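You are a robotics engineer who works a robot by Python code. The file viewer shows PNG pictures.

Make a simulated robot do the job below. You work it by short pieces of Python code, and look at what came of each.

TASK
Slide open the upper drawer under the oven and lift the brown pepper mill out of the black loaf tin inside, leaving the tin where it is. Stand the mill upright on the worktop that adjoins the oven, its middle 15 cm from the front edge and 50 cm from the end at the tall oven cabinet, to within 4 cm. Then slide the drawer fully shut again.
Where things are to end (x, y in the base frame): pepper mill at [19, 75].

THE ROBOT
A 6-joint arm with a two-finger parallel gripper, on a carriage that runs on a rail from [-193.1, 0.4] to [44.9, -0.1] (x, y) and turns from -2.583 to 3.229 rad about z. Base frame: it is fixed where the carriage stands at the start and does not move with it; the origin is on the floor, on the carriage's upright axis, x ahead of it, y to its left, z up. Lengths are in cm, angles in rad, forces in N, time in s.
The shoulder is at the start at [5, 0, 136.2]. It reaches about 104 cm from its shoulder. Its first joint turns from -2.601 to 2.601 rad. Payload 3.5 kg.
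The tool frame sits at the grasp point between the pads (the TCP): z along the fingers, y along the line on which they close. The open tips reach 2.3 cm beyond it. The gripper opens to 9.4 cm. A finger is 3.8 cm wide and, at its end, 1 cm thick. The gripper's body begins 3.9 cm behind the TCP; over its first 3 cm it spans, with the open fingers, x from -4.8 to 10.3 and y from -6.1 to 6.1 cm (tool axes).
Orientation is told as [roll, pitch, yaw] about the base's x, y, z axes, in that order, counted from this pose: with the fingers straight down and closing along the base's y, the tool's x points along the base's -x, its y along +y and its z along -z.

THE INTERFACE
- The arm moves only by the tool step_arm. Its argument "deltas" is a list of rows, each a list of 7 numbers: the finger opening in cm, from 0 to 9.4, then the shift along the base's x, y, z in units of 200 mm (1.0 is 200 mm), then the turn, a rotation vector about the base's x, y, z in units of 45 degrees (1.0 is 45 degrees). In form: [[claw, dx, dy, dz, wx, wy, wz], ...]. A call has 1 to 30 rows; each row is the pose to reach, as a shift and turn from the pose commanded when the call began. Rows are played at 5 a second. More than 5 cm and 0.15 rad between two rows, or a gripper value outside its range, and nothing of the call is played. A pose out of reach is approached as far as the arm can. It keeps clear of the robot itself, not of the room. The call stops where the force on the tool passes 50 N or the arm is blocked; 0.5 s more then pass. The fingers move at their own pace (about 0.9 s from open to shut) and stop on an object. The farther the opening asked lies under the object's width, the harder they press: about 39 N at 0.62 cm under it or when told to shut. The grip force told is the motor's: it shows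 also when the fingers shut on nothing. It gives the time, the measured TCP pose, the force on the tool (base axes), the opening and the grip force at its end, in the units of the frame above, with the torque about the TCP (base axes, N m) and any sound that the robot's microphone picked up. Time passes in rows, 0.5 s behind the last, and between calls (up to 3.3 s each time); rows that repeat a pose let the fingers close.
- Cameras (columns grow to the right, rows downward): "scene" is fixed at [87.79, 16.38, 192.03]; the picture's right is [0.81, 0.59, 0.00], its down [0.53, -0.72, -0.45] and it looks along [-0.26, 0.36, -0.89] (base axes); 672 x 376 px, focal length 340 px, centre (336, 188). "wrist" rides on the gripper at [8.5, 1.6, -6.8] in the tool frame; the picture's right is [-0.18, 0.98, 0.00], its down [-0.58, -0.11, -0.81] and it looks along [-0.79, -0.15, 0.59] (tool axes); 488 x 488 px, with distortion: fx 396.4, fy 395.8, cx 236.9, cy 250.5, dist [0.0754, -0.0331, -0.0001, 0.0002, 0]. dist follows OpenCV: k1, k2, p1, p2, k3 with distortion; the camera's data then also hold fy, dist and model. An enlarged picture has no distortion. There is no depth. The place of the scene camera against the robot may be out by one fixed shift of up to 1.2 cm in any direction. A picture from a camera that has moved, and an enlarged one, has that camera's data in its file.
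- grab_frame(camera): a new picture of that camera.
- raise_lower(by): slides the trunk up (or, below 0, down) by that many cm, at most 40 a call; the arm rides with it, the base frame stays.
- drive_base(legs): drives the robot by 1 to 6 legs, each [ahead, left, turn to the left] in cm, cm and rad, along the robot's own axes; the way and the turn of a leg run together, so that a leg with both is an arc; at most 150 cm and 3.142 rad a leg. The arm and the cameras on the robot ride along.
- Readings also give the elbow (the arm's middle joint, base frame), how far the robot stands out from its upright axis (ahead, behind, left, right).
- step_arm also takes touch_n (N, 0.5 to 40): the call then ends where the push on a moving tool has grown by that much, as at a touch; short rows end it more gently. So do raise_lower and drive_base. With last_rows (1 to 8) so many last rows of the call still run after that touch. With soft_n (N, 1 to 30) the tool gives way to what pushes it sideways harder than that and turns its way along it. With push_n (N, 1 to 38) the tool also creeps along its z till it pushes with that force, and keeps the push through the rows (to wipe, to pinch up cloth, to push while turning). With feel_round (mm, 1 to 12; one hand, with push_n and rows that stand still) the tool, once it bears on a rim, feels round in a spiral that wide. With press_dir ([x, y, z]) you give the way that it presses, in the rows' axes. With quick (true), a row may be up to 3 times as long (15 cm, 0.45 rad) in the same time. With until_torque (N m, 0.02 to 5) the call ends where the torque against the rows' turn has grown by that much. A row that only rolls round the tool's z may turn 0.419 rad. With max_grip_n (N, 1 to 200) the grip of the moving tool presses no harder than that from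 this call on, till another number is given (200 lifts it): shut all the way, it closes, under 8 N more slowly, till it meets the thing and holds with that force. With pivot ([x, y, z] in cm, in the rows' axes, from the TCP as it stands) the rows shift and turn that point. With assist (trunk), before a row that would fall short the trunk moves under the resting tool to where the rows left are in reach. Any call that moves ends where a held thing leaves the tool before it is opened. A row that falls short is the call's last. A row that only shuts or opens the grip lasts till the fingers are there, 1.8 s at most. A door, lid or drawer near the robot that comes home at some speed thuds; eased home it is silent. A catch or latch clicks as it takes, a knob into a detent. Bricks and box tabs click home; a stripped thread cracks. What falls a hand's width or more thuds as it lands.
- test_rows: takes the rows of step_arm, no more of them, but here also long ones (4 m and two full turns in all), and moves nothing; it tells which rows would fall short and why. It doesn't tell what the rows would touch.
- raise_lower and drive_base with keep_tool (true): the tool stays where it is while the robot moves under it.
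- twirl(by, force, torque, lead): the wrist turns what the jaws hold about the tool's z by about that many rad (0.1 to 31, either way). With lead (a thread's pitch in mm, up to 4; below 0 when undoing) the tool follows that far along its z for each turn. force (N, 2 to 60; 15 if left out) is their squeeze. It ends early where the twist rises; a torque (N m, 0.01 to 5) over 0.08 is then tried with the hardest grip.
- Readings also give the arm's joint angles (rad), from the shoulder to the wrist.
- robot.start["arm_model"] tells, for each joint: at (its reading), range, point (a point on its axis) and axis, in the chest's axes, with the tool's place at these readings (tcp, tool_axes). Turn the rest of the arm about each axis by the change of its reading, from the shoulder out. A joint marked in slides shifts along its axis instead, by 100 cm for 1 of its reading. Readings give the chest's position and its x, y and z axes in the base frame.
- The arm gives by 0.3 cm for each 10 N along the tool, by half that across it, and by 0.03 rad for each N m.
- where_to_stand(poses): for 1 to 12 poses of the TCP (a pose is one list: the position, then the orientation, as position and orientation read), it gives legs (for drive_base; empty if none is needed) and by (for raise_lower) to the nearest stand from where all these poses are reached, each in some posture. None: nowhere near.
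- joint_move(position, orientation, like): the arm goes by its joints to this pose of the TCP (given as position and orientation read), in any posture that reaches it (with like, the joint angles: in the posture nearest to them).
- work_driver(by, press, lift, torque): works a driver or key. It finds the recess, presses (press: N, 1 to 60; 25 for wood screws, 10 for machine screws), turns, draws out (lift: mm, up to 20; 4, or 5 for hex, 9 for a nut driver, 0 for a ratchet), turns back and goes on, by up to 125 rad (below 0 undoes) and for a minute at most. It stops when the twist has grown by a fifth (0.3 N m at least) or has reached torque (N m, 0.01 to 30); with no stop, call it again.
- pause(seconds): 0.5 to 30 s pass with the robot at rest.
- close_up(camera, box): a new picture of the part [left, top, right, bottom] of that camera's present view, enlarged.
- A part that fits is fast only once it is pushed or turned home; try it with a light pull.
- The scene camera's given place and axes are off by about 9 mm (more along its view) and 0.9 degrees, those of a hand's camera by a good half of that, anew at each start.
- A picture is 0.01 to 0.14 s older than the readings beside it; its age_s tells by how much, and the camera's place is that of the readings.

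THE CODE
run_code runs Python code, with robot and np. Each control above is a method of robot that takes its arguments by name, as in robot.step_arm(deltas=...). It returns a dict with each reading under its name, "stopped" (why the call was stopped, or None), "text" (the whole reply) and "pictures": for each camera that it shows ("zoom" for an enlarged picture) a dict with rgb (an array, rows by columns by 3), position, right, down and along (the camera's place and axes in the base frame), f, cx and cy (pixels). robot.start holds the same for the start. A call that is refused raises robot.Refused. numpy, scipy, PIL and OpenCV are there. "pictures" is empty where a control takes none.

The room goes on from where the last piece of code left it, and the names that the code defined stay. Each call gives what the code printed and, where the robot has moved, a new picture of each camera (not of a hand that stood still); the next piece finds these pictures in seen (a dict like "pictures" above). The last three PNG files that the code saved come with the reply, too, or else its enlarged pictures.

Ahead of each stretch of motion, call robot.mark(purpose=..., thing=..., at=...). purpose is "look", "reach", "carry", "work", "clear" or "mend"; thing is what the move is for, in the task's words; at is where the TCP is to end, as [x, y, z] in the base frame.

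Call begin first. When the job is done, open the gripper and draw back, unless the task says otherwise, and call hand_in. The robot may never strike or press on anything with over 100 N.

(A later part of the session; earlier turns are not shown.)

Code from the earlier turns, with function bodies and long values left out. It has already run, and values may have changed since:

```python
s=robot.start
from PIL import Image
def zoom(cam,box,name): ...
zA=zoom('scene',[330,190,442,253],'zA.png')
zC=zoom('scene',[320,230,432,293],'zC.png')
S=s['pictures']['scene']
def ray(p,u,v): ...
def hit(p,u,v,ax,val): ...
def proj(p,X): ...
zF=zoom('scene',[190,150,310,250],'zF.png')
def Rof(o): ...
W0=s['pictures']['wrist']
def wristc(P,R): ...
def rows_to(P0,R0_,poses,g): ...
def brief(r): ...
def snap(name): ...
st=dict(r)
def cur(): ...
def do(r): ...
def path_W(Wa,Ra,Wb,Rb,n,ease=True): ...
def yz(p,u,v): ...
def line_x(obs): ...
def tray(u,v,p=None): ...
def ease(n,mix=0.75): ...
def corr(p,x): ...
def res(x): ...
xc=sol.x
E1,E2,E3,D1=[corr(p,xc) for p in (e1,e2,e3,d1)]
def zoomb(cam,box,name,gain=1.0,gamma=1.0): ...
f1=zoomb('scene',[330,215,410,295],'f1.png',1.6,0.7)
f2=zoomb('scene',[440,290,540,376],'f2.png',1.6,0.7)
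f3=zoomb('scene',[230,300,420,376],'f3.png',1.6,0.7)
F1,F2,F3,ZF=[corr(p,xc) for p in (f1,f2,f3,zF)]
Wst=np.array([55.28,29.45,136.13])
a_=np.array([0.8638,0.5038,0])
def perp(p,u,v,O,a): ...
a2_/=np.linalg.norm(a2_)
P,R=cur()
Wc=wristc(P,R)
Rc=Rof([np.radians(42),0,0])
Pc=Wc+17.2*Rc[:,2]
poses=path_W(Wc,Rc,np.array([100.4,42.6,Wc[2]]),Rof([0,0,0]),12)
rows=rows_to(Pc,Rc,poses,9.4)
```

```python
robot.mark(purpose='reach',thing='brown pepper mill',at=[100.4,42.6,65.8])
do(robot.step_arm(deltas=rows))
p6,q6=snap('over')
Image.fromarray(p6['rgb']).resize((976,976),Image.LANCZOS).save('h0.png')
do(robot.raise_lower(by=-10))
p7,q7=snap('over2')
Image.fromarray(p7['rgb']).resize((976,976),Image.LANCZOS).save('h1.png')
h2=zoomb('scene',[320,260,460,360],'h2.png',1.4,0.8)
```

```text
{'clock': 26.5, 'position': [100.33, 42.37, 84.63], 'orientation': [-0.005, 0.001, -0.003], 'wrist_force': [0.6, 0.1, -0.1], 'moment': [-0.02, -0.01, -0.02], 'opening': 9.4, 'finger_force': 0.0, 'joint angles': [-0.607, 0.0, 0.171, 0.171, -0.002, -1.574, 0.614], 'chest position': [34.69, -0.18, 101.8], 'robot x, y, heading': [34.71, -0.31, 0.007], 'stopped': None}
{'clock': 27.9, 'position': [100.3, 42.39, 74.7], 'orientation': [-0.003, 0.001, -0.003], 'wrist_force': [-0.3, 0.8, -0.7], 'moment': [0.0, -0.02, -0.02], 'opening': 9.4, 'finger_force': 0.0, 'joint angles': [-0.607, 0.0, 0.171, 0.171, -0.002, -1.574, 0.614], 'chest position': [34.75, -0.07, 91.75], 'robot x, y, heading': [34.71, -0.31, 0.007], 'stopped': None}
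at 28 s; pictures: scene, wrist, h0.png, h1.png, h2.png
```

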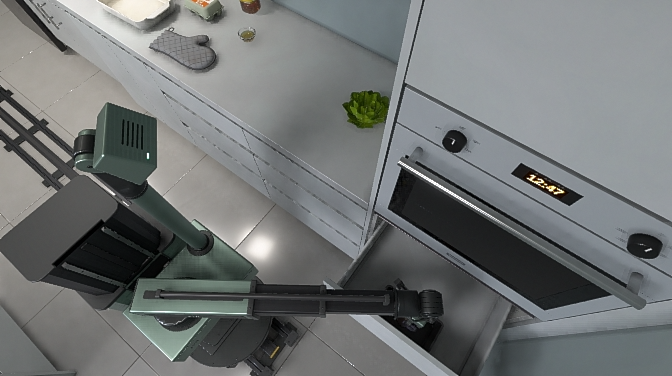

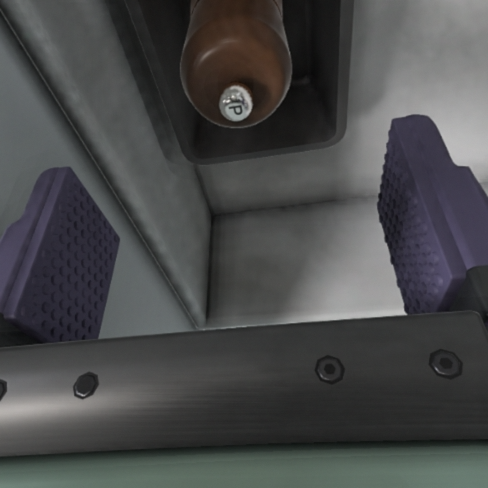

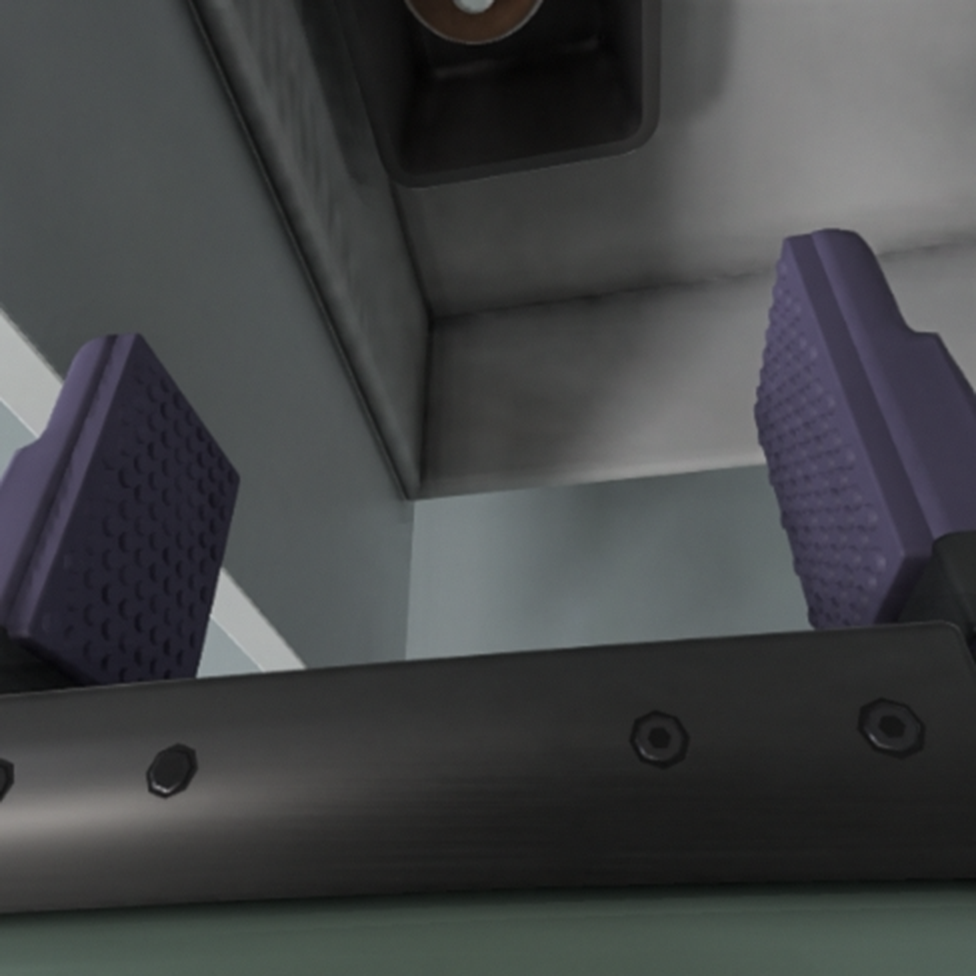

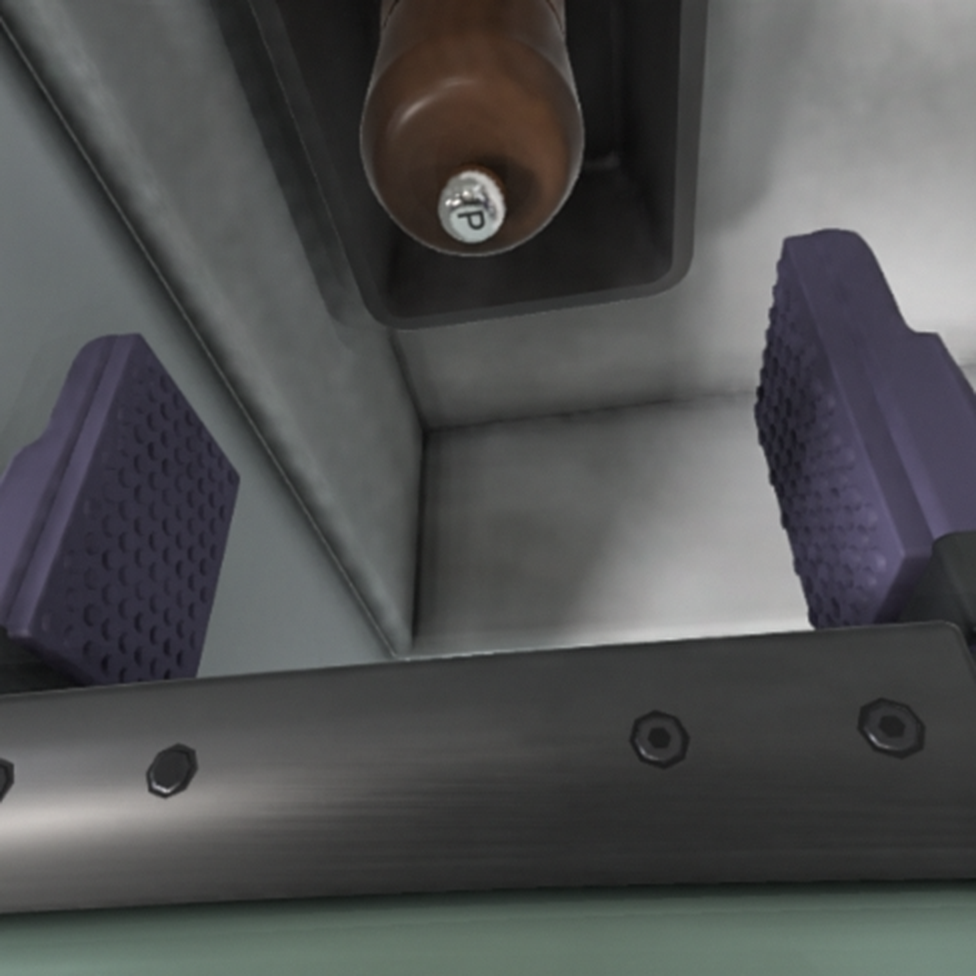

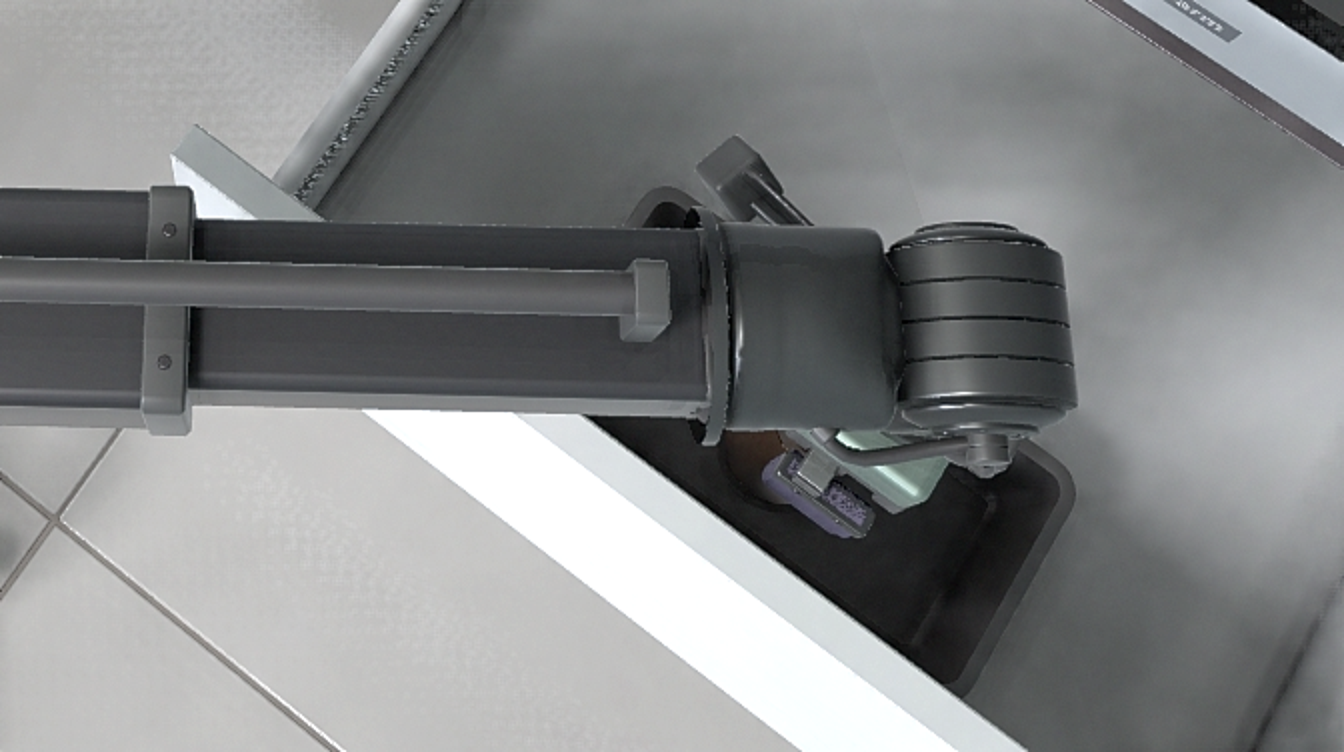

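```python
i1=zoomb('wrist',[160,0,310,150],'i1.png',1.4,0.8)
def wc(p):
    q=dict(p)
    # tool axes from the camera axes
    Cw=np.array([W0['right'],W0['down'],W0['along']]).T; Ct=Rof(s['orientation']).T@Cw
    Rt=np.array([p['right'],p['down'],p['along']]).T@np.linalg.inv(Ct)
    q['position']=np.array(p['position'])+Rt@np.array([0.5,0.25,0]); return q
def tri(obs):
    A=np.zeros((3,3));b=np.zeros(3)
    for p,u,v in obs:
        o,d=ray(p,u,v);M=np.eye(3)-np.outer(d,d);A+=M;b+=M@o
    X=np.linalg.solve(A,b); return np.round(X,2),[round(float(np.linalg.norm(np.cross(X-ray(p,u,v)[0],ray(p,u,v)[1]))),2) for p,u,v in obs]
for nm,f in (('raw',lambda p:p),('corr',wc)):
    print(nm,'knob',tri([(f(p7),235.5,103),(E2,339,177)]),tri([(f(p7),235.5,103),(f(p6),236,-3)]))
    for z in (63,64,65,66):
        L=hit(f(p7),180,68,2,z);Rr=hit(f(p7),291.5,66,2,z);Fa=hit(f(p7),236,127.5,2,z)
        print(z,L,Rr,Fa,'dia',np.linalg.norm(L-Rr).round(2))
    print('floor corner',tri([(f(p7),212,215),(f(p6),215.5,159)]),'tin corner',tri([(f(p7),340,140),(f(p6),325,70),(E1,498,250)]))
```

```text
raw knob (array([100.46,  42.38,  68.34]), [0.04, 0.04]) (array([101.75,  42.1 ,  66.37]), [0.05, 0.05])
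63 [101.62  39.43  63.  ] [102.51  44.73  63.  ] [105.42  41.45  63.  ] dia 5.37
64 [101.1   39.68  64.  ] [101.94  44.7   64.  ] [104.7  41.6  64. ] dia 5.09
65 [100.57  39.93  65.  ] [101.37  44.67  65.  ] [103.97  41.74  65.  ] dia 4.81
66 [100.05  40.19  66.  ] [100.8   44.64  66.  ] [103.24  41.89  66.  ] dia 4.51
floor corner (array([126.35,  34.44,  50.14]), [0.01, 0.01]) tin corner (array([111.91,  48.07,  57.82]), [0.21, 0.21, 0.25])
corr knob (array([100.53,  42.54,  67.48]), [0.01, 0.01]) (array([101.25,  42.36,  66.37]), [0.05, 0.05])
63 [101.12  39.68  63.  ] [102.01  44.98  63.  ] [104.92  41.7   63.  ] dia 5.37
64 [100.6   39.93  64.  ] [101.44  44.95  64.  ] [104.2   41.85  64.  ] dia 5.09
65 [100.07  40.19  65.  ] [100.87  44.92  65.  ] [103.47  42.    65.  ] dia 4.8
66 [99.55 40.44 66.  ] [100.31  44.89  66.  ] [102.74  42.14  66.  ] dia 4.51
floor corner (array([125.85,  34.69,  50.14]), [0.01, 0.01]) tin corner (array([112.07,  48.4 ,  56.89]), [0.1, 0.12, 0.15])
at 28 s; pictures: i1.png
```

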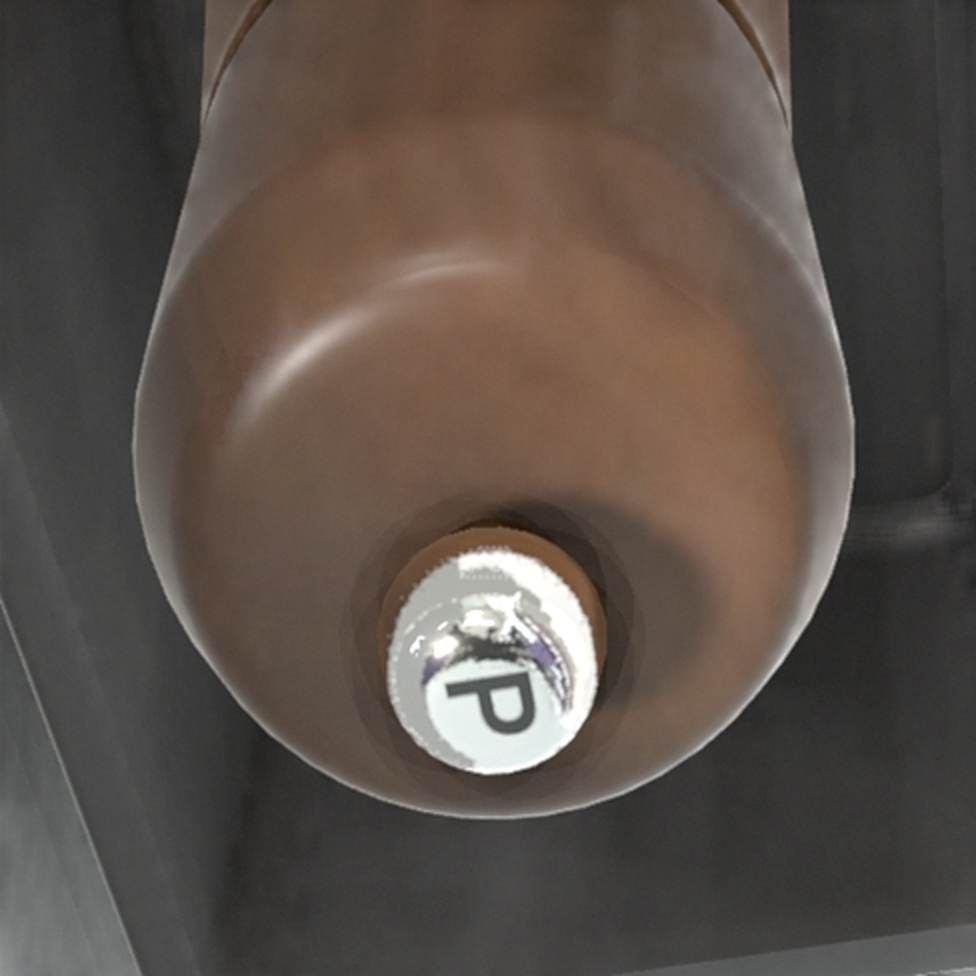

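```python
P,R=cur();Wc=wristc(P,R);a2_=Wc-np.array([39.7,-0.1,Wc[2]]);a2_/=np.linalg.norm(a2_)
H2=corr(h2,xc)
for nm,uv in dict(in_top=(400,222),in_edge=(400,396),in_bot=(400,410),col_top=(170,186),col_bot=(165,435)).items():
    o,d=ray(H2,uv[0]/2,uv[1]/2); n=np.cross([0,0,1],a2_); print(nm,perp(H2,uv[0]/2,uv[1]/2,Wc,a2_),np.degrees(np.arctan2(d@n,-d[2])).round(1))
do(robot.raise_lower(by=-8.7,touch_n=5))
p8,q8=snap('atmill')
Image.fromarray(p8['rgb']).resize((976,976),Image.LANCZOS).save('j0.png')
j1=zoomb('scene',[320,260,460,360],'j1.png',1.4,0.8)
```

```text
in_top (-3.36, -21.3) 9.9
in_edge (2.8, -21.2) 6.4
in_bot (3.29, -21.2) 6.2
col_top (-4.46, -30.0) 10.6
col_bot (4.36, -29.8) 5.6
{'clock': 33.8, 'position': [100.51, 42.5, 66.11], 'orientation': [-0.003, 0.001, -0.003], 'wrist_force': [0.1, -0.4, -0.2], 'moment': [0.0, 0.03, -0.03], 'opening': 9.4, 'finger_force': 0.0, 'joint angles': [-0.607, 0.0, 0.171, 0.171, -0.002, -1.574, 0.614], 'chest position': [34.66, -0.19, 83.34], 'robot x, y, heading': [34.71, -0.31, 0.007], 'stopped': None}
at 34 s; pictures: scene, wrist, j0.png, j1.png
```

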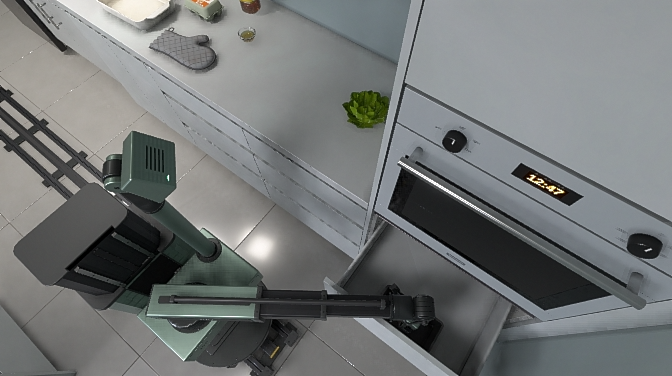

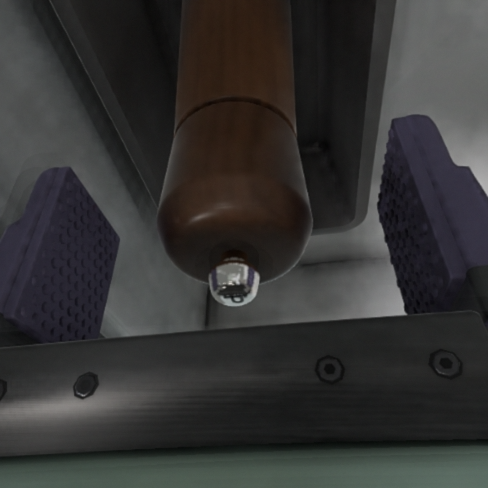

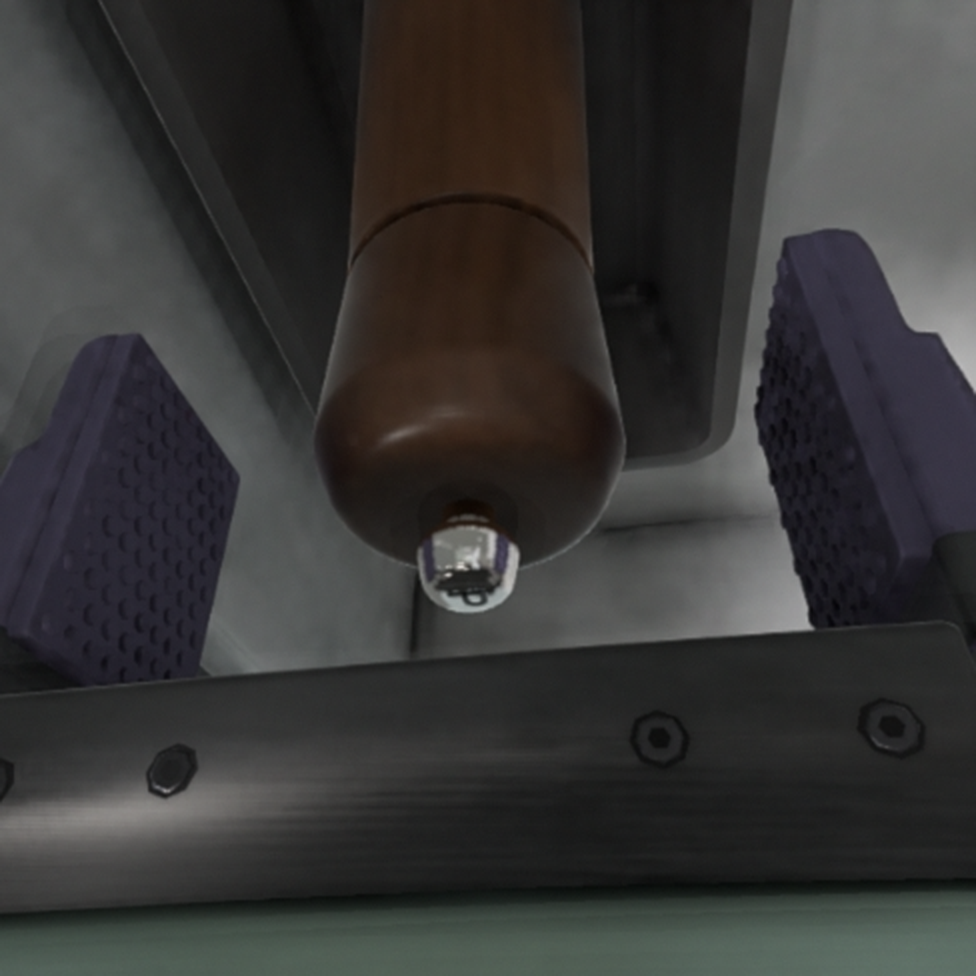

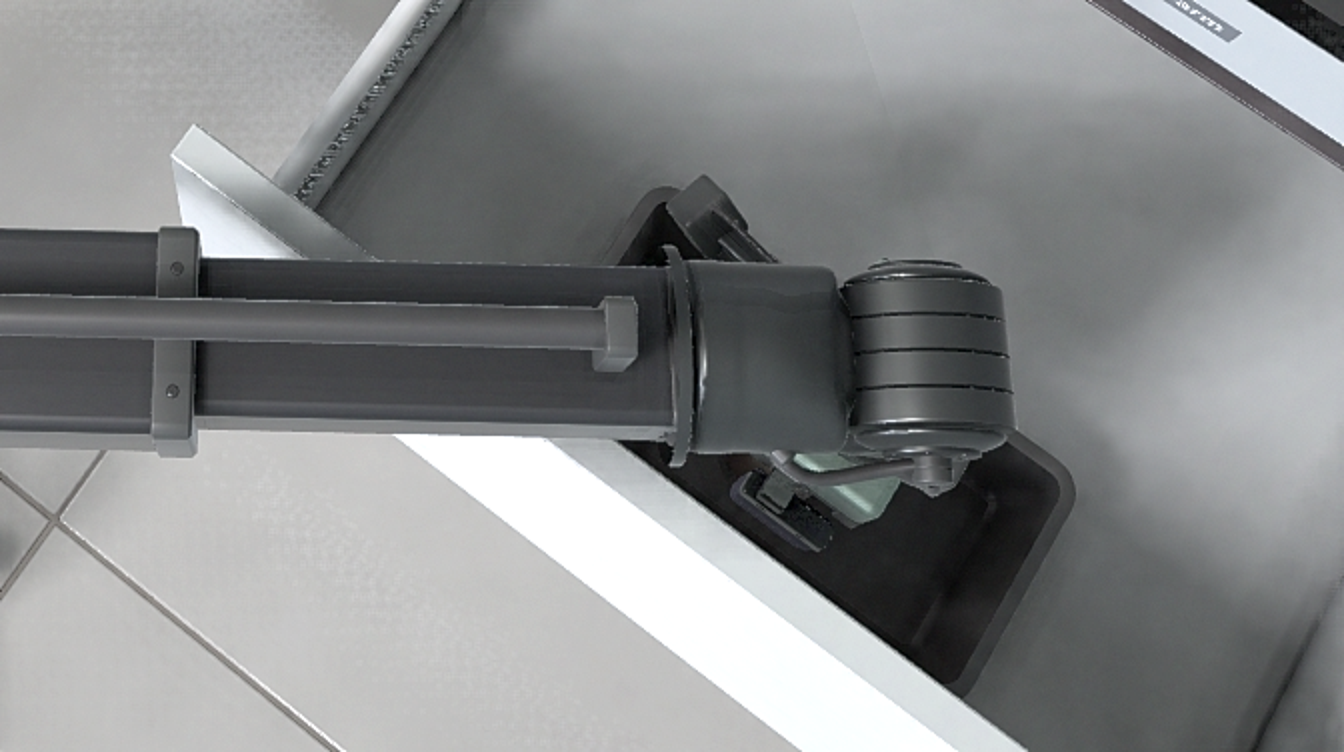

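```python
I1=wc(i1)
kt=tri([(I1,496/2,712/2),(wc(p8),235,299),(E2,341,175)]); print('knob top',kt)
ring=tri([(I1,494/2,445/2),(wc(p8),235,222)]); print('ring',ring)
for x in (100.0,100.5,101): print(x,hit(wc(p8),158,222,0,x),hit(wc(p8),312,220,0,x),'seam',hit(wc(p8),175,135,0,x),hit(wc(p8),297,138,0,x))
if abs(kt[0][0]-100.45)<0.7 and abs(kt[0][1]-42.45)<0.6 and ring[0][2]>64.4:
    do(robot.step_arm(deltas=[[3.8,0,0,0,0,0,0]]))
    p9,q9=snap('grip')
```

```text
knob top (array([100.58,  42.57,  67.77]), [0.11, 0.06, 0.07])
ring (array([100.56,  42.57,  65.03]), [0.01, 0.01])
100.0 [100.    40.32  65.15] [100.    44.84  65.78] seam [100.    40.46  61.07] [100.    44.73  62.24]
100.5 [100.5   40.08  64.69] [100.5   44.87  65.36] seam [100.5   40.23  60.37] [100.5   44.75  61.61]
101 [101.    39.84  64.24] [101.    44.9   64.94] seam [101.    40.    59.68] [101.    44.77  60.99]
{'clock': 34.8, 'position': [100.5, 42.5, 66.12], 'orientation': [-0.003, 0.001, -0.003], 'wrist_force': [-0.5, 0.1, 0.5], 'moment': [0.01, -0.02, 0.01], 'opening': 4.68, 'finger_force': 33.7, 'joint angles': [-0.607, 0.0, 0.171, 0.171, -0.002, -1.574, 0.614], 'chest position': [34.66, -0.19, 83.34], 'robot x, y, heading': [34.71, -0.31, 0.007], 'stopped': None}
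at 35 s; pictures: scene, wrist
```

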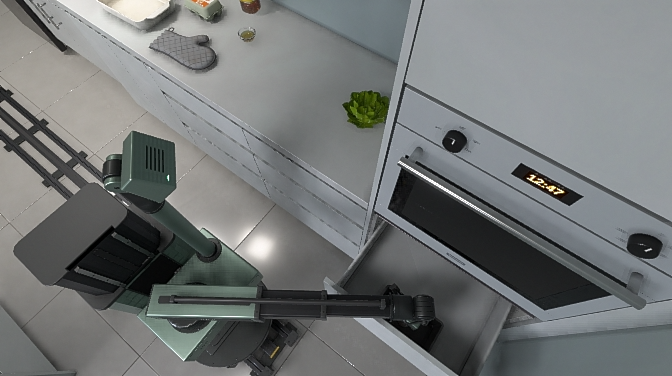

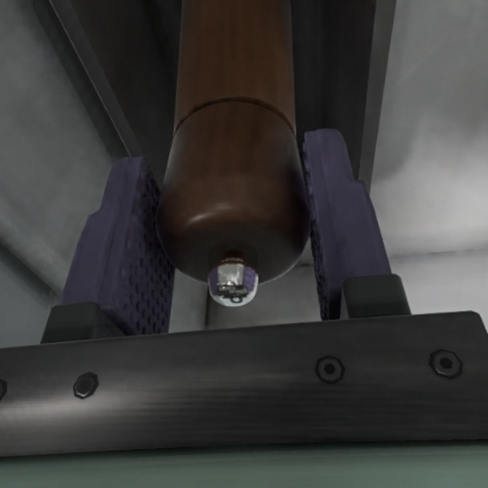

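```python
SC=corr(S,xc); ZA=corr(zA,xc)
k1=zoomb('scene',[200,60,400,215],'k1.png',1.0,1.0); K1=corr(k1,xc)
for Y in (59,59.5,60,60.5,61): print(Y,'worktop top edge',hit(ZA,229,81,1,Y),hit(ZA,100,0,1,Y),'under',hit(ZA,224,113,1,Y),'drawer top',hit(ZA,220,127,1,Y+1.0),'bottom',hit(corr(zC,xc),219,186,1,Y+1))
print('panel',hit(ZA,252,0,1,59.4),hit(ZA,282,0,1,59.4))
for Y in (53,54,55,56): print('handle',Y,hit(SC,399,162,1,Y),hit(SC,644,305,1,Y))
print('handle post',hit(SC,419,151,1,60),hit(SC,636,278,1,60))
for z in (86,88,90): print(z,'back edge',hit(SC,396,63,2,z),'mitt',hit(SC,216,58,2,z),hit(SC,205,70,2,z),'bowl',hit(SC,247,38,2,z),'lettuce',hit(SC,345,108,2,z+5),hit(SC,365,127,2,z+3),'target px',proj(SC,[19,75,z]))
```

```text
59 worktop top edge [68.64 59.   88.64] [59.85 59.   88.22] under [68.72 59.   84.21] drawer top [68.19 60.   79.45] bottom [67.95 60.    8.87]
59.5 worktop top edge [68.42 59.5  87.43] [59.52 59.5  87.01] under [68.49 59.5  82.95] drawer top [67.97 60.5  78.16] bottom [67.73 60.5   6.78]
60 worktop top edge [68.19 60.   86.22] [59.2  60.   85.79] under [68.27 60.   81.7 ] drawer top [67.75 61.   76.88] bottom [67.5  61.    4.69]
60.5 worktop top edge [67.97 60.5  85.01] [58.87 60.5  84.58] under [68.05 60.5  80.44] drawer top [67.52 61.5  75.6 ] bottom [67.28 61.5   2.59]
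61 worktop top edge [67.75 61.   83.81] [58.55 61.   83.37] under [67.83 61.   79.18] drawer top [67.3  62.   74.31] bottom [67.05 62.    0.5 ]
panel [68.85 59.4  98.41] [ 70.45  59.4  100.33]
handle 53 [ 76.35  53.   131.04] [124.    53.   131.92]
handle 54 [ 76.04  54.   129.39] [124.99  54.   130.29]
handle 55 [ 75.73  55.   127.74] [125.98  55.   128.66]
handle 56 [ 75.42  56.   126.09] [126.98  56.   127.03]
handle post [ 77.81  60.   127.79] [124.37  60.   127.22]
86 back edge [ 41.14 121.18  86.  ] mitt [-22.84  78.05  86.  ] [-21.55  70.35  86.  ] bowl [-20.55  94.99  86.  ] lettuce [40.19 85.33 91.  ] [50.43 83.85 89.  ] target px [285.76472177 107.92295157]
88 back edge [ 42.02 119.2   88.  ] mitt [-20.75  76.88  88.  ] [-19.48  69.33  88.  ] bowl [-18.5  93.5  88. ] lettuce [41.13 83.96 93.  ] [51.15 82.54 91.  ] target px [285.05748272 104.53884679]
90 back edge [ 42.9  117.21  90.  ] mitt [-18.66  75.72  90.  ] [-17.42  68.31  90.  ] bowl [-16.45  92.01  90.  ] lettuce [42.08 82.59 95.  ] [51.88 81.22 93.  ] target px [284.33080916 101.06174884]
at 35 s; pictures: k1.png
```

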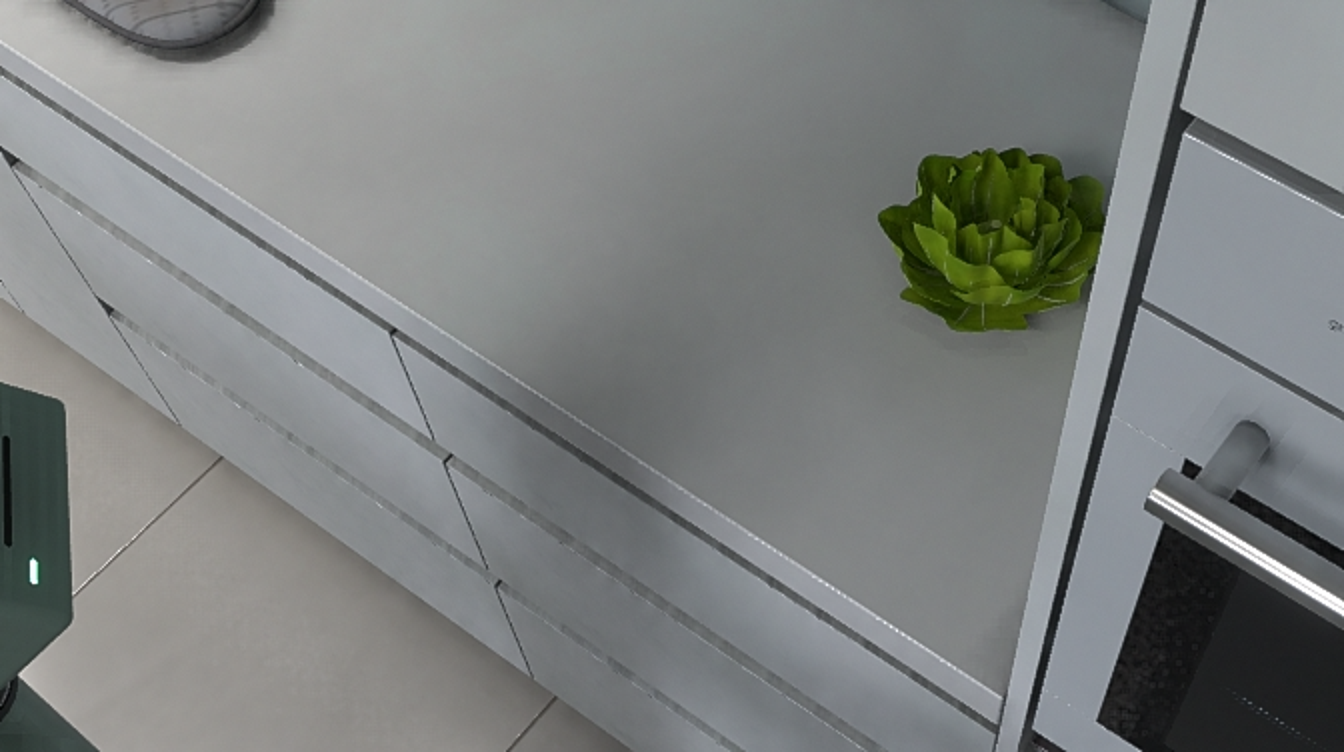

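```python
from scipy.interpolate import CubicSpline
def bez(pts,t):
    pts=[np.array(p,float) for p in pts]
    while len(pts)>1: pts=[(1-t)*a+t*b for a,b in zip(pts[:-1],pts[1:])]
    return pts[0]
def arc_path(ctrl,n,mix=0.85):
    ts=np.linspace(0,1,400); Q=np.array([bez(ctrl,t) for t in ts]); L=np.r_[0,np.cumsum(np.linalg.norm(np.diff(Q,axis=0),axis=1))]
    us=ease(n,mix); return np.array([[np.interp(u*L[-1],L,Q[:,k]) for k in range(Q.shape[1])] for u in us]),us,L[-1]
P,R=cur()
Q,us,L=arc_path([P[:2],[62,40],[36,42],[19,75]],30,0.7)
print(L,np.max(np.linalg.norm(np.diff(Q,axis=0),axis=1)),np.min(np.linalg.norm(Q-[39.7,0],axis=1)))
print(np.round(Q[::2],1).tolist())
rows=[[3.8,(q[0]-P[0])/20,(q[1]-P[1])/20,0,0,0,u*1.0] for q,u in zip(Q,us)]
print(robot.test_rows(deltas=rows)['text'])
Sn=corr(seen['scene'],xc)
print([hit(Sn,207,245,2,z) for z in (70,75,80)])
robot.mark(purpose='carry',thing='brown pepper mill',at=[19,75,104])
do(robot.raise_lower(by=4.5))
p10,q10=snap('lift1')
```

```text
94.51729521344595 4.40228263912711 46.961202009317006
[[99.4, 42.4], [96.1, 42.2], [91.4, 42.0], [85.4, 41.8], [78.4, 41.8], [70.5, 42.1], [62.1, 43.0], [53.5, 44.9], [45.3, 47.9], [38.0, 52.1], [31.9, 57.1], [27.1, 62.3], [23.6, 67.1], [21.1, 71.1], [19.5, 74.0]]
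would fall short: row 14, 16, 17, 18, 19, 21, 25, 26, 27 (row 14: the arm can't take that pose from this posture; short by 1.1 cm and 0.017 rad; another posture of the arm reaches the last pose; with assist the robot looks for a place from which the rows are in reach)
[array([26.66, 17.58, 70.  ]), array([29.16, 17.53, 75.  ]), array([31.67, 17.48, 80.  ])]
{'clock': 35.9, 'position': [100.39, 42.49, 70.53], 'orientation': [-0.003, 0.001, -0.003], 'wrist_force': [0.0, 0.4, -2.0], 'moment': [-0.02, 0.0, -0.01], 'opening': 4.68, 'finger_force': 33.4, 'joint angles': [-0.607, 0.0, 0.171, 0.171, -0.002, -1.574, 0.614], 'chest position': [34.84, -0.08, 87.77], 'robot x, y, heading': [34.71, -0.31, 0.007], 'stopped': None}
at 36 s; pictures: scene, wrist
```

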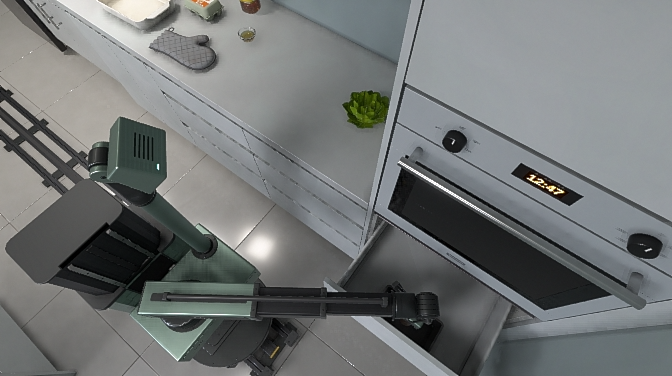

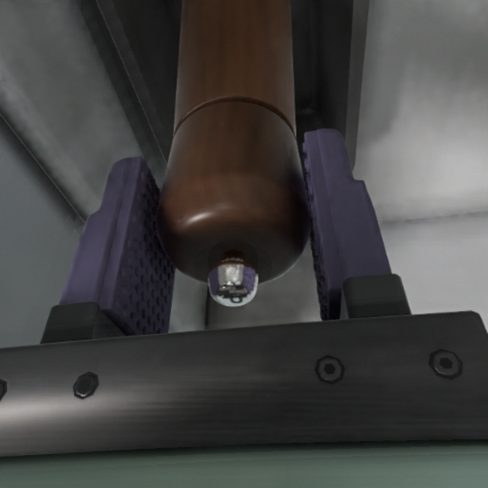

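```python
do(robot.raise_lower(by=40))
p11,q11=snap('lift2')
P,R=cur()
Sh=np.array([39.7,-0.2])
def polar_rows(phi1,r1,n,yaw,g=3.8):
    d=P[:2]-Sh; r0=np.linalg.norm(d); phi0=np.arctan2(d[1],d[0]); out=[]
    for u in np.linspace(0,1,n+1)[1:]:
        ph=phi0+(phi1-phi0)*u; rr=r0+(r1-r0)*u; q=Sh+rr*np.array([np.cos(ph),np.sin(ph)])
        out.append([g,(q[0]-P[0])/20,(q[1]-P[1])/20,0,0,0,yaw*u/(np.pi/4)])
    return out
for ph in (60,75,90,105,120):
    print(ph,robot.test_rows(deltas=polar_rows(np.radians(ph),70,30,0))['text'][:260])
for yaw in (0,0.5,1.0,1.5):
    rows=[[3.8,(q[0]-P[0])/20,(q[1]-P[1])/20,0,0,0,u*yaw] for q,u in zip(Q,us)]
    print(yaw,robot.test_rows(deltas=rows)['text'][:200])
m1=zoomb('scene',[0,0,336,300],'m1.png',1.2,0.9)
m2=zoomb('scene',[370,280,460,345],'m2.png',1.4,0.8)
```

```text
{'clock': 40.8, 'position': [100.44, 42.57, 110.59], 'orientation': [-0.003, 0.001, -0.003], 'wrist_force': [-0.1, 0.4, -2.2], 'moment': [0.01, 0.02, -0.02], 'opening': 4.68, 'finger_force': 33.9, 'joint angles': [-0.607, 0.0, 0.171, 0.171, -0.002, -1.574, 0.614], 'chest position': [34.65, -0.11, 127.74], 'robot x, y, heading': [34.71, -0.31, 0.007], 'stopped': None}
60 every row is in reach
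75 every row is in reach
90 would fall short: row 16, 25, 26 (row 16: the arm can't take that pose from this posture; short by 1.2 cm and 0.0 rad; another posture of the arm reaches the last pose; with assist the robot looks for a place from which the rows are in reach)
105 would fall short: row 16, 17, 18, 25, 26, 27 (row 16: the arm can't take that pose from this posture; short by 2.1 cm and 0.0 rad; another posture of the arm reaches the last pose; with assist the robot looks for a place from which the rows are in reach)
120 would fall short: row 16, 17, 18, 19, 21, 25, 26, 27, 30 (row 16: the arm can't take that pose from this posture; short by 2.5 cm and 0.0 rad; another posture of the arm reaches the last pose; with assist the robot looks for a place from which the rows are in 
0 would fall short: row 14, 16, 17, 18, 19, 21, 25, 26, 27 (row 14: the arm can't take that pose from this posture; short by 1.1 cm and 0.0 rad; another posture of the arm reaches the last pose; with as
0.5 would fall short: row 14, 16, 17, 18, 19, 21, 25, 26, 27 (row 14: the arm can't take that pose from this posture; short by 1.1 cm and 0.0 rad; another posture of the arm reaches the last pose; with as
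1.0 would fall short: row 14, 16, 17, 18, 19, 21, 25, 26, 27 (row 14: the arm can't take that pose from this posture; short by 1.1 cm and 0.017 rad; another posture of the arm reaches the last pose; with 
1.5 would fall short: row 14, 16, 17, 18, 19, 21, 25, 26, 27 (row 14: the arm can't take that pose from this posture; short by 1.1 cm and 0.017 rad; another posture of the arm reaches the last pose; with
at 41 s; pictures: scene, wrist, m1.png, m2.png
```

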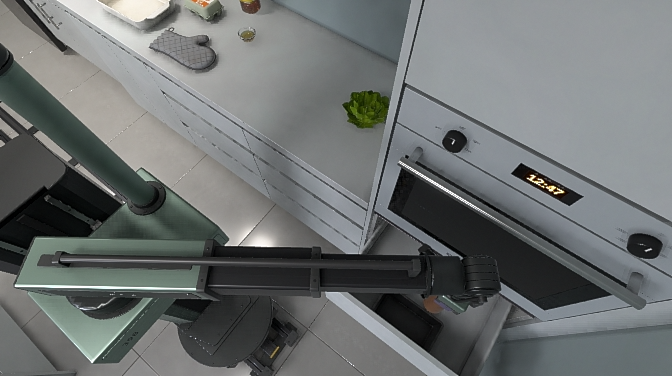

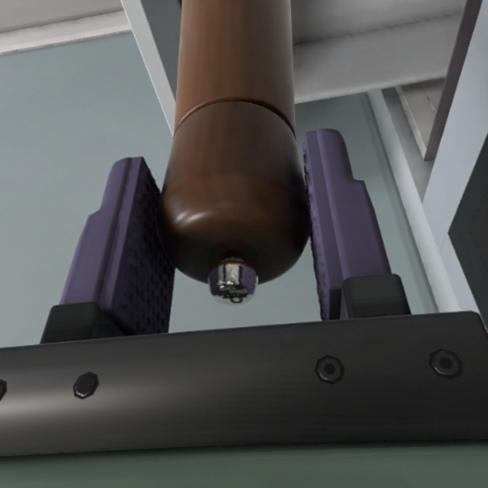

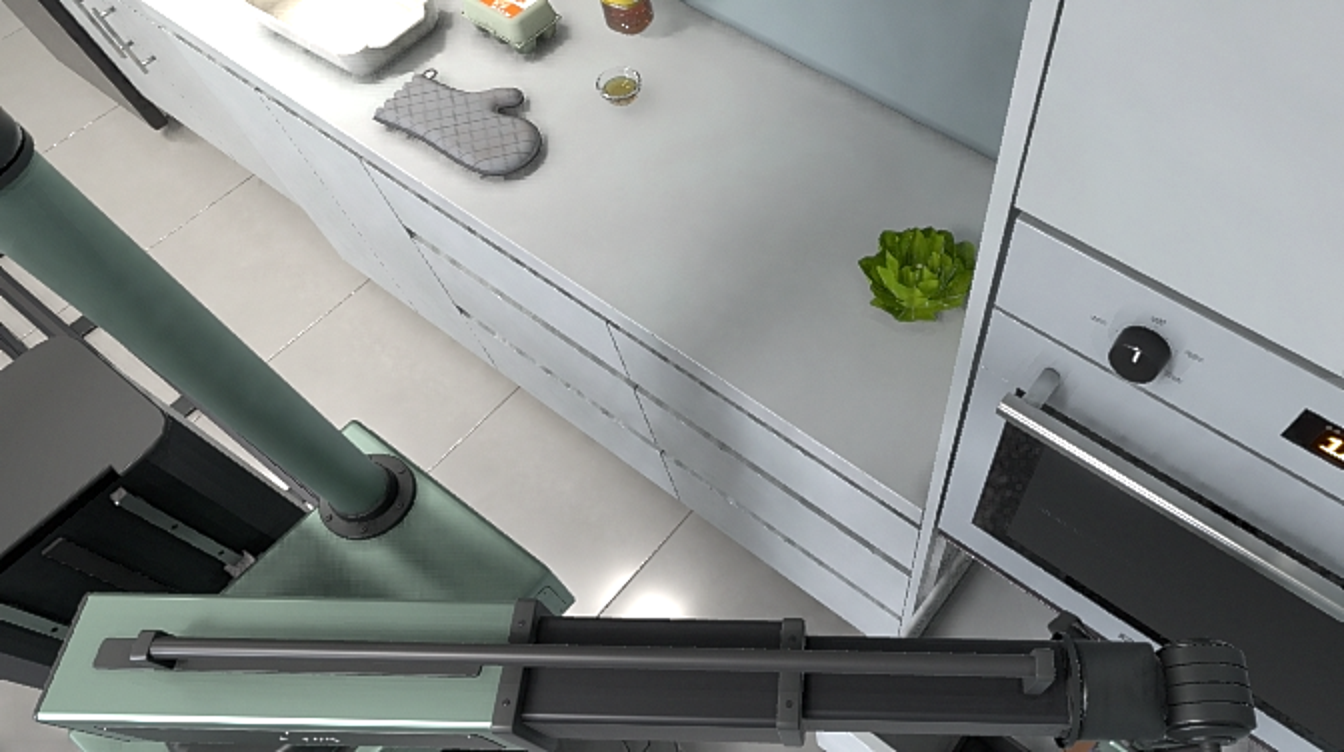

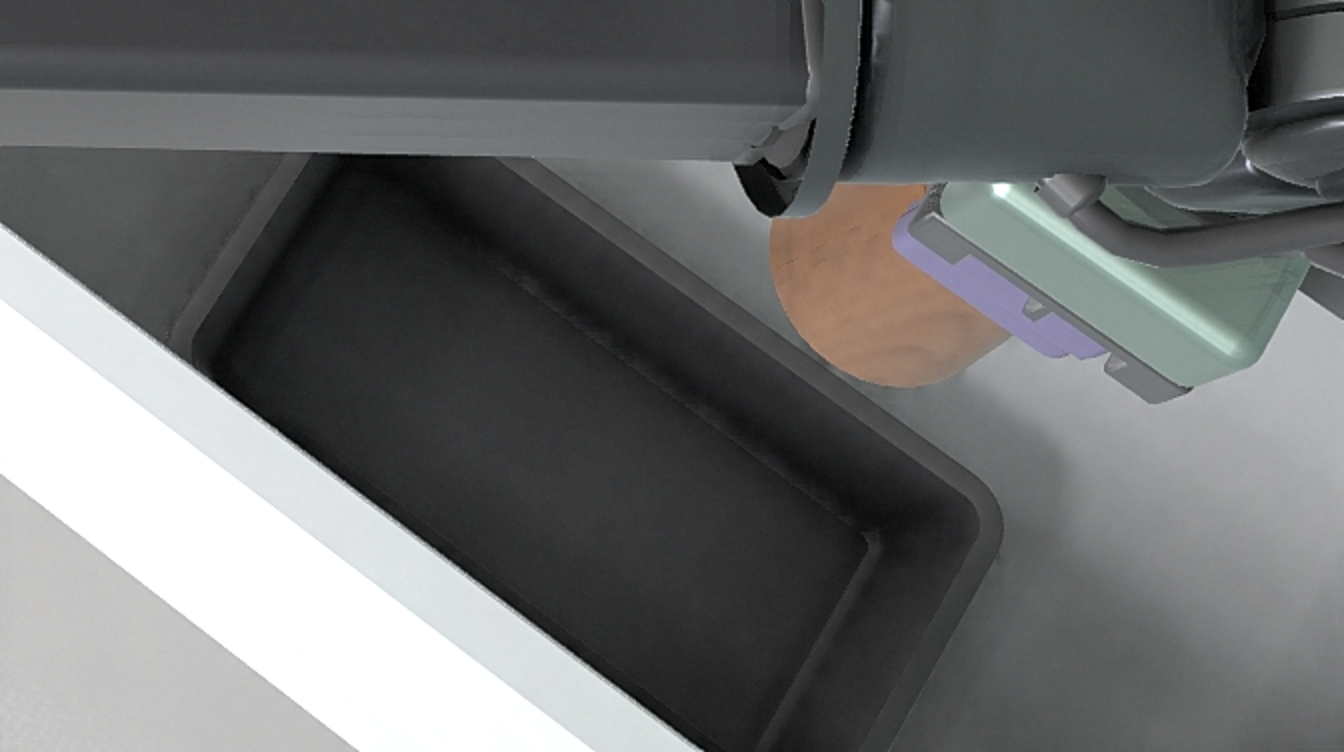

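```python
def shifted(p,d):
    q=dict(p); q['position']=np.array(p['position'])-np.array(d); return q
M1=corr(m1,xc)
print(tri([(shifted(M1,[34.7,-0.15,127.7]),366/2,494/2),(shifted(SC,[0,0,136.3]),110/3,322/3),(shifted(SC,[34.7,-0.15,83.3]),209,247)]))
print('ring',[hit(shifted(M1,[34.7,-0.15,127.7]),u/2,v/2,2,-11) for u,v in [(320,515),(416,480),(380,454),(360,538)]])
print('plate',[hit(shifted(M1,[34.7,-0.15,127.7]),u/2,v/2,2,-11) for u,v in [(355,422),(570,595)]])
print('housing',[hit(shifted(M1,[34.7,-0.15,127.7]),u/2,v/2,2,5) for u,v in [(88,595),(36,715),(520,603),(495,725)]])
print('mast',[hit(SC,u,v,2,z) for z in (100,110,120) for u,v in [(97,183),(131,210),(50,286),(14,248)]])
# finer tests, in pieces
for n,ph in ((10,105),(20,105),(30,105)):
    print(n,robot.test_rows(deltas=polar_rows(np.radians(ph),77.8,n,0))['text'][:260])
for ph in (100,110,130,145,155):
    q=Sh+77*np.array([np.cos(np.radians(ph)),np.sin(np.radians(ph))])
    print(ph,robot.test_rows(deltas=[[3.8,(55-P[0])/20,(60-P[1])/20,0,0,0,0],[3.8,(q[0]-P[0])/20,(q[1]-P[1])/20,0,0,0,0]])['text'][:260])
```

```text
(array([ -5.76,  17.06, -11.2 ]), [0.22, 0.39, 0.56])
ring [array([ -7.21,  12.81, -11.  ]), array([ -2.66,  20.8 , -11.  ]), array([ -7.78,  20.6 , -11.  ]), array([ -2.21,  13.54, -11.  ])]
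plate [array([-12.73,  21.51, -11.  ]), array([ 17.85,  21.32, -11.  ])]
housing [array([-2.78, -0.43,  5.  ]), array([ 2.13, -7.36,  5.  ]), array([22.87, 17.72,  5.  ]), array([27.75, 10.72,  5.  ])]
mast [array([  0.44,  11.06, 100.  ]), array([ 16.04,  11.48, 100.  ]), array([ 16.4 , -15.25, 100.  ]), array([ -0.96, -15.24, 100.  ]), array([  9.96,  11.64, 110.  ]), array([ 23.86,  12.02, 110.  ]), array([ 24.18, -11.8 , 110.  ]), array([  8.71, -11.79, 110.  ]), array([ 19.49,  12.21, 120.  ]), array([ 31.68,  12.55, 120.  ]), array([ 31.96,  -8.35, 120.  ]), array([ 18.39,  -8.34, 120.  ])]
10 would fall short: row 7, 8, 9, 10 (row 7: the arm can't take that pose from this posture; short by 1.1 cm and 0.0 rad; another posture of the arm reaches the last pose; with assist the robot looks for a place from which the rows are in reach)
20 would fall short: row 14, 16, 17, 18, 19 (row 14: the arm can't take that pose from this posture; short by 1.1 cm and 0.0 rad; another posture of the arm reaches the last pose; with assist the robot looks for a place from which the rows are in reach)
30 would fall short: row 16, 17, 18, 25, 26, 27 (row 16: the arm can't take that pose from this posture; short by 2.2 cm and 0.0 rad; another posture of the arm reaches the last pose; with assist the robot looks for a place from which the rows are in reach)
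100 would fall short: row 2 (row 2: the arm can't take that pose from this posture; short by 15.1 cm and 0.0 rad; another posture of the arm reaches the last pose; with assist the robot looks for a place from which the rows are in reach)
110 would fall short: row 2 (row 2: the arm can't take that pose from this posture; short by 25.2 cm and 0.0 rad; another posture of the arm reaches the last pose; with assist the robot looks for a place from which the rows are in reach)
130 would fall short: row 2 (row 2: the arm can't take that pose from this posture; short by 46.0 cm and 0.0 rad; no clear posture reaches the last pose from here; with assist the robot looks for a place from which the rows are in reach)
145 would fall short: row 2 (row 2: the arm can't take that pose from this posture; short by 62.4 cm and 0.0 rad; no clear posture reaches the last pose from here; with assist the robot looks for a place from which the rows are in reach)
155 would fall short: row 2 (row 2: the arm can't take that pose from this posture; short by 70.8 cm and 0.0 rad; no clear posture reaches the last pose from here; with assist the robot looks for a place from which the rows are in reach)
at 41 s; pictures: scene, wrist
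```

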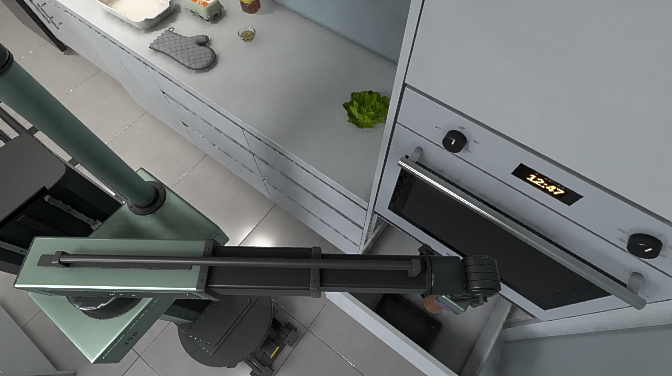

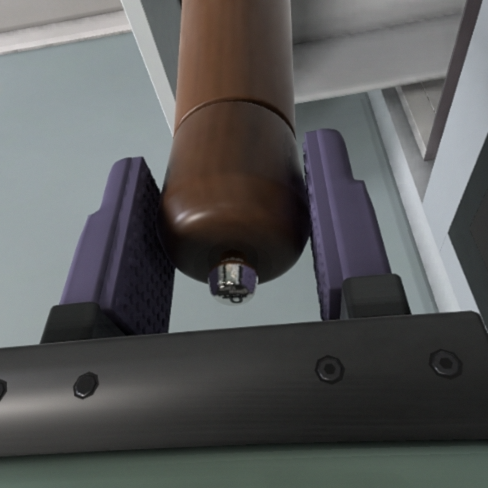

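```python
robot.mark(purpose='carry',thing='brown pepper mill',at=[19,74.8,104])
do(robot.drive_base(legs=[[-43,0,0]]))
p12,q12=snap('back')
P,R=cur()
Q,us,L=arc_path([P[:2],[40,62],[19,74.8]],18,0.9)
rows=[[3.8,(q[0]-P[0])/20,(q[1]-P[1])/20,0,0,0,0] for q in Q]
print(L,np.max(np.linalg.norm(np.diff(Q,axis=0),axis=1)))
t=robot.test_rows(deltas=rows)['text'];print(t)
if 'every row' in t and st['stopped'] is None:
    do(robot.step_arm(deltas=rows))
    p13,q13=snap('overtop')
    n1=zoomb('scene',[230,40,360,140],'n1.png',1.1,1.0)
```

```text
{'clock': 43.6, 'position': [58.26, 42.96, 110.69], 'orientation': [-0.004, 0.002, 0.003], 'wrist_force': [0.1, 0.4, -1.8], 'moment': [-0.01, 0.01, 0.0], 'opening': 4.67, 'finger_force': 33.7, 'joint angles': [-0.607, 0.0, 0.171, 0.171, -0.002, -1.574, 0.614], 'chest position': [-7.2, 0.08, 127.74], 'robot x, y, heading': [-7.52, -0.16, 0.009], 'stopped': None}
50.69049868284149 4.242572194341488
would fall short: row 16 (row 16: the arm can't take that pose from this posture; short by 1.1 cm and 0.0 rad; another posture of the arm reaches the last pose; with assist the robot looks for a place from which the rows are in reach)
at 44 s; pictures: scene, wrist
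```

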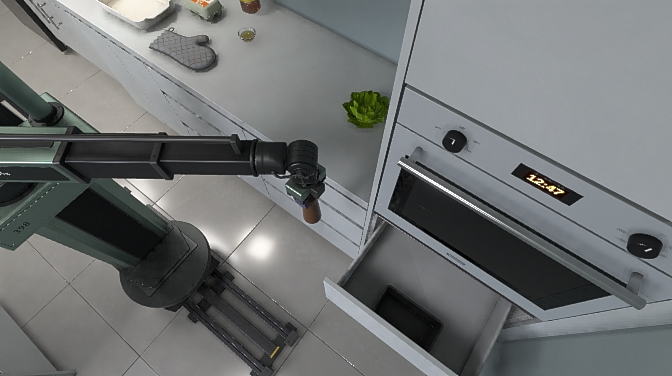

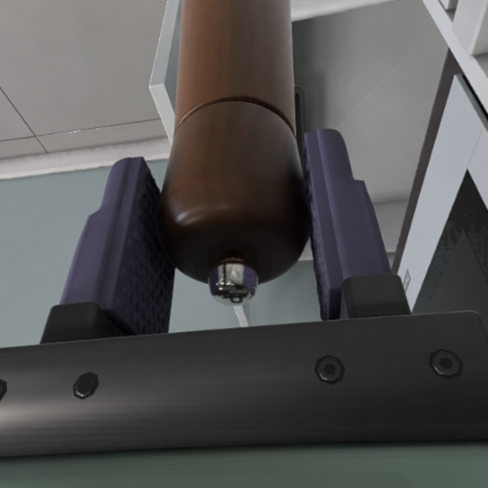

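```python
good=None
for n in (16,20,24,30):
    Q,us,L=arc_path([P[:2],[40,62],[19,74.8]],n,0.9)
    rows=[[3.8,(q[0]-P[0])/20,(q[1]-P[1])/20,0,0,0,0] for q in Q]
    t=robot.test_rows(deltas=rows)['text'];print(n,t[:150])
    if 'every row' in t and good is None and n>=20: good=rows
print(good is not None)
```

```text
16 every row is in reach
20 would fall short: row 16, 17 (row 16: the arm can't take that pose from this posture; short by 1.8 cm and 0.0 rad; another posture of the arm reaches 
24 would fall short: row 16, 17, 18 (row 16: the arm can't take that pose from this posture; short by 2.1 cm and 0.0 rad; another posture of the arm reac
30 would fall short: row 16 (row 16: the arm can't take that pose from this posture; short by 0.9 cm and 0.0 rad; another posture of the arm reaches the 
False
at 44 s; pictures: scene, wrist
```

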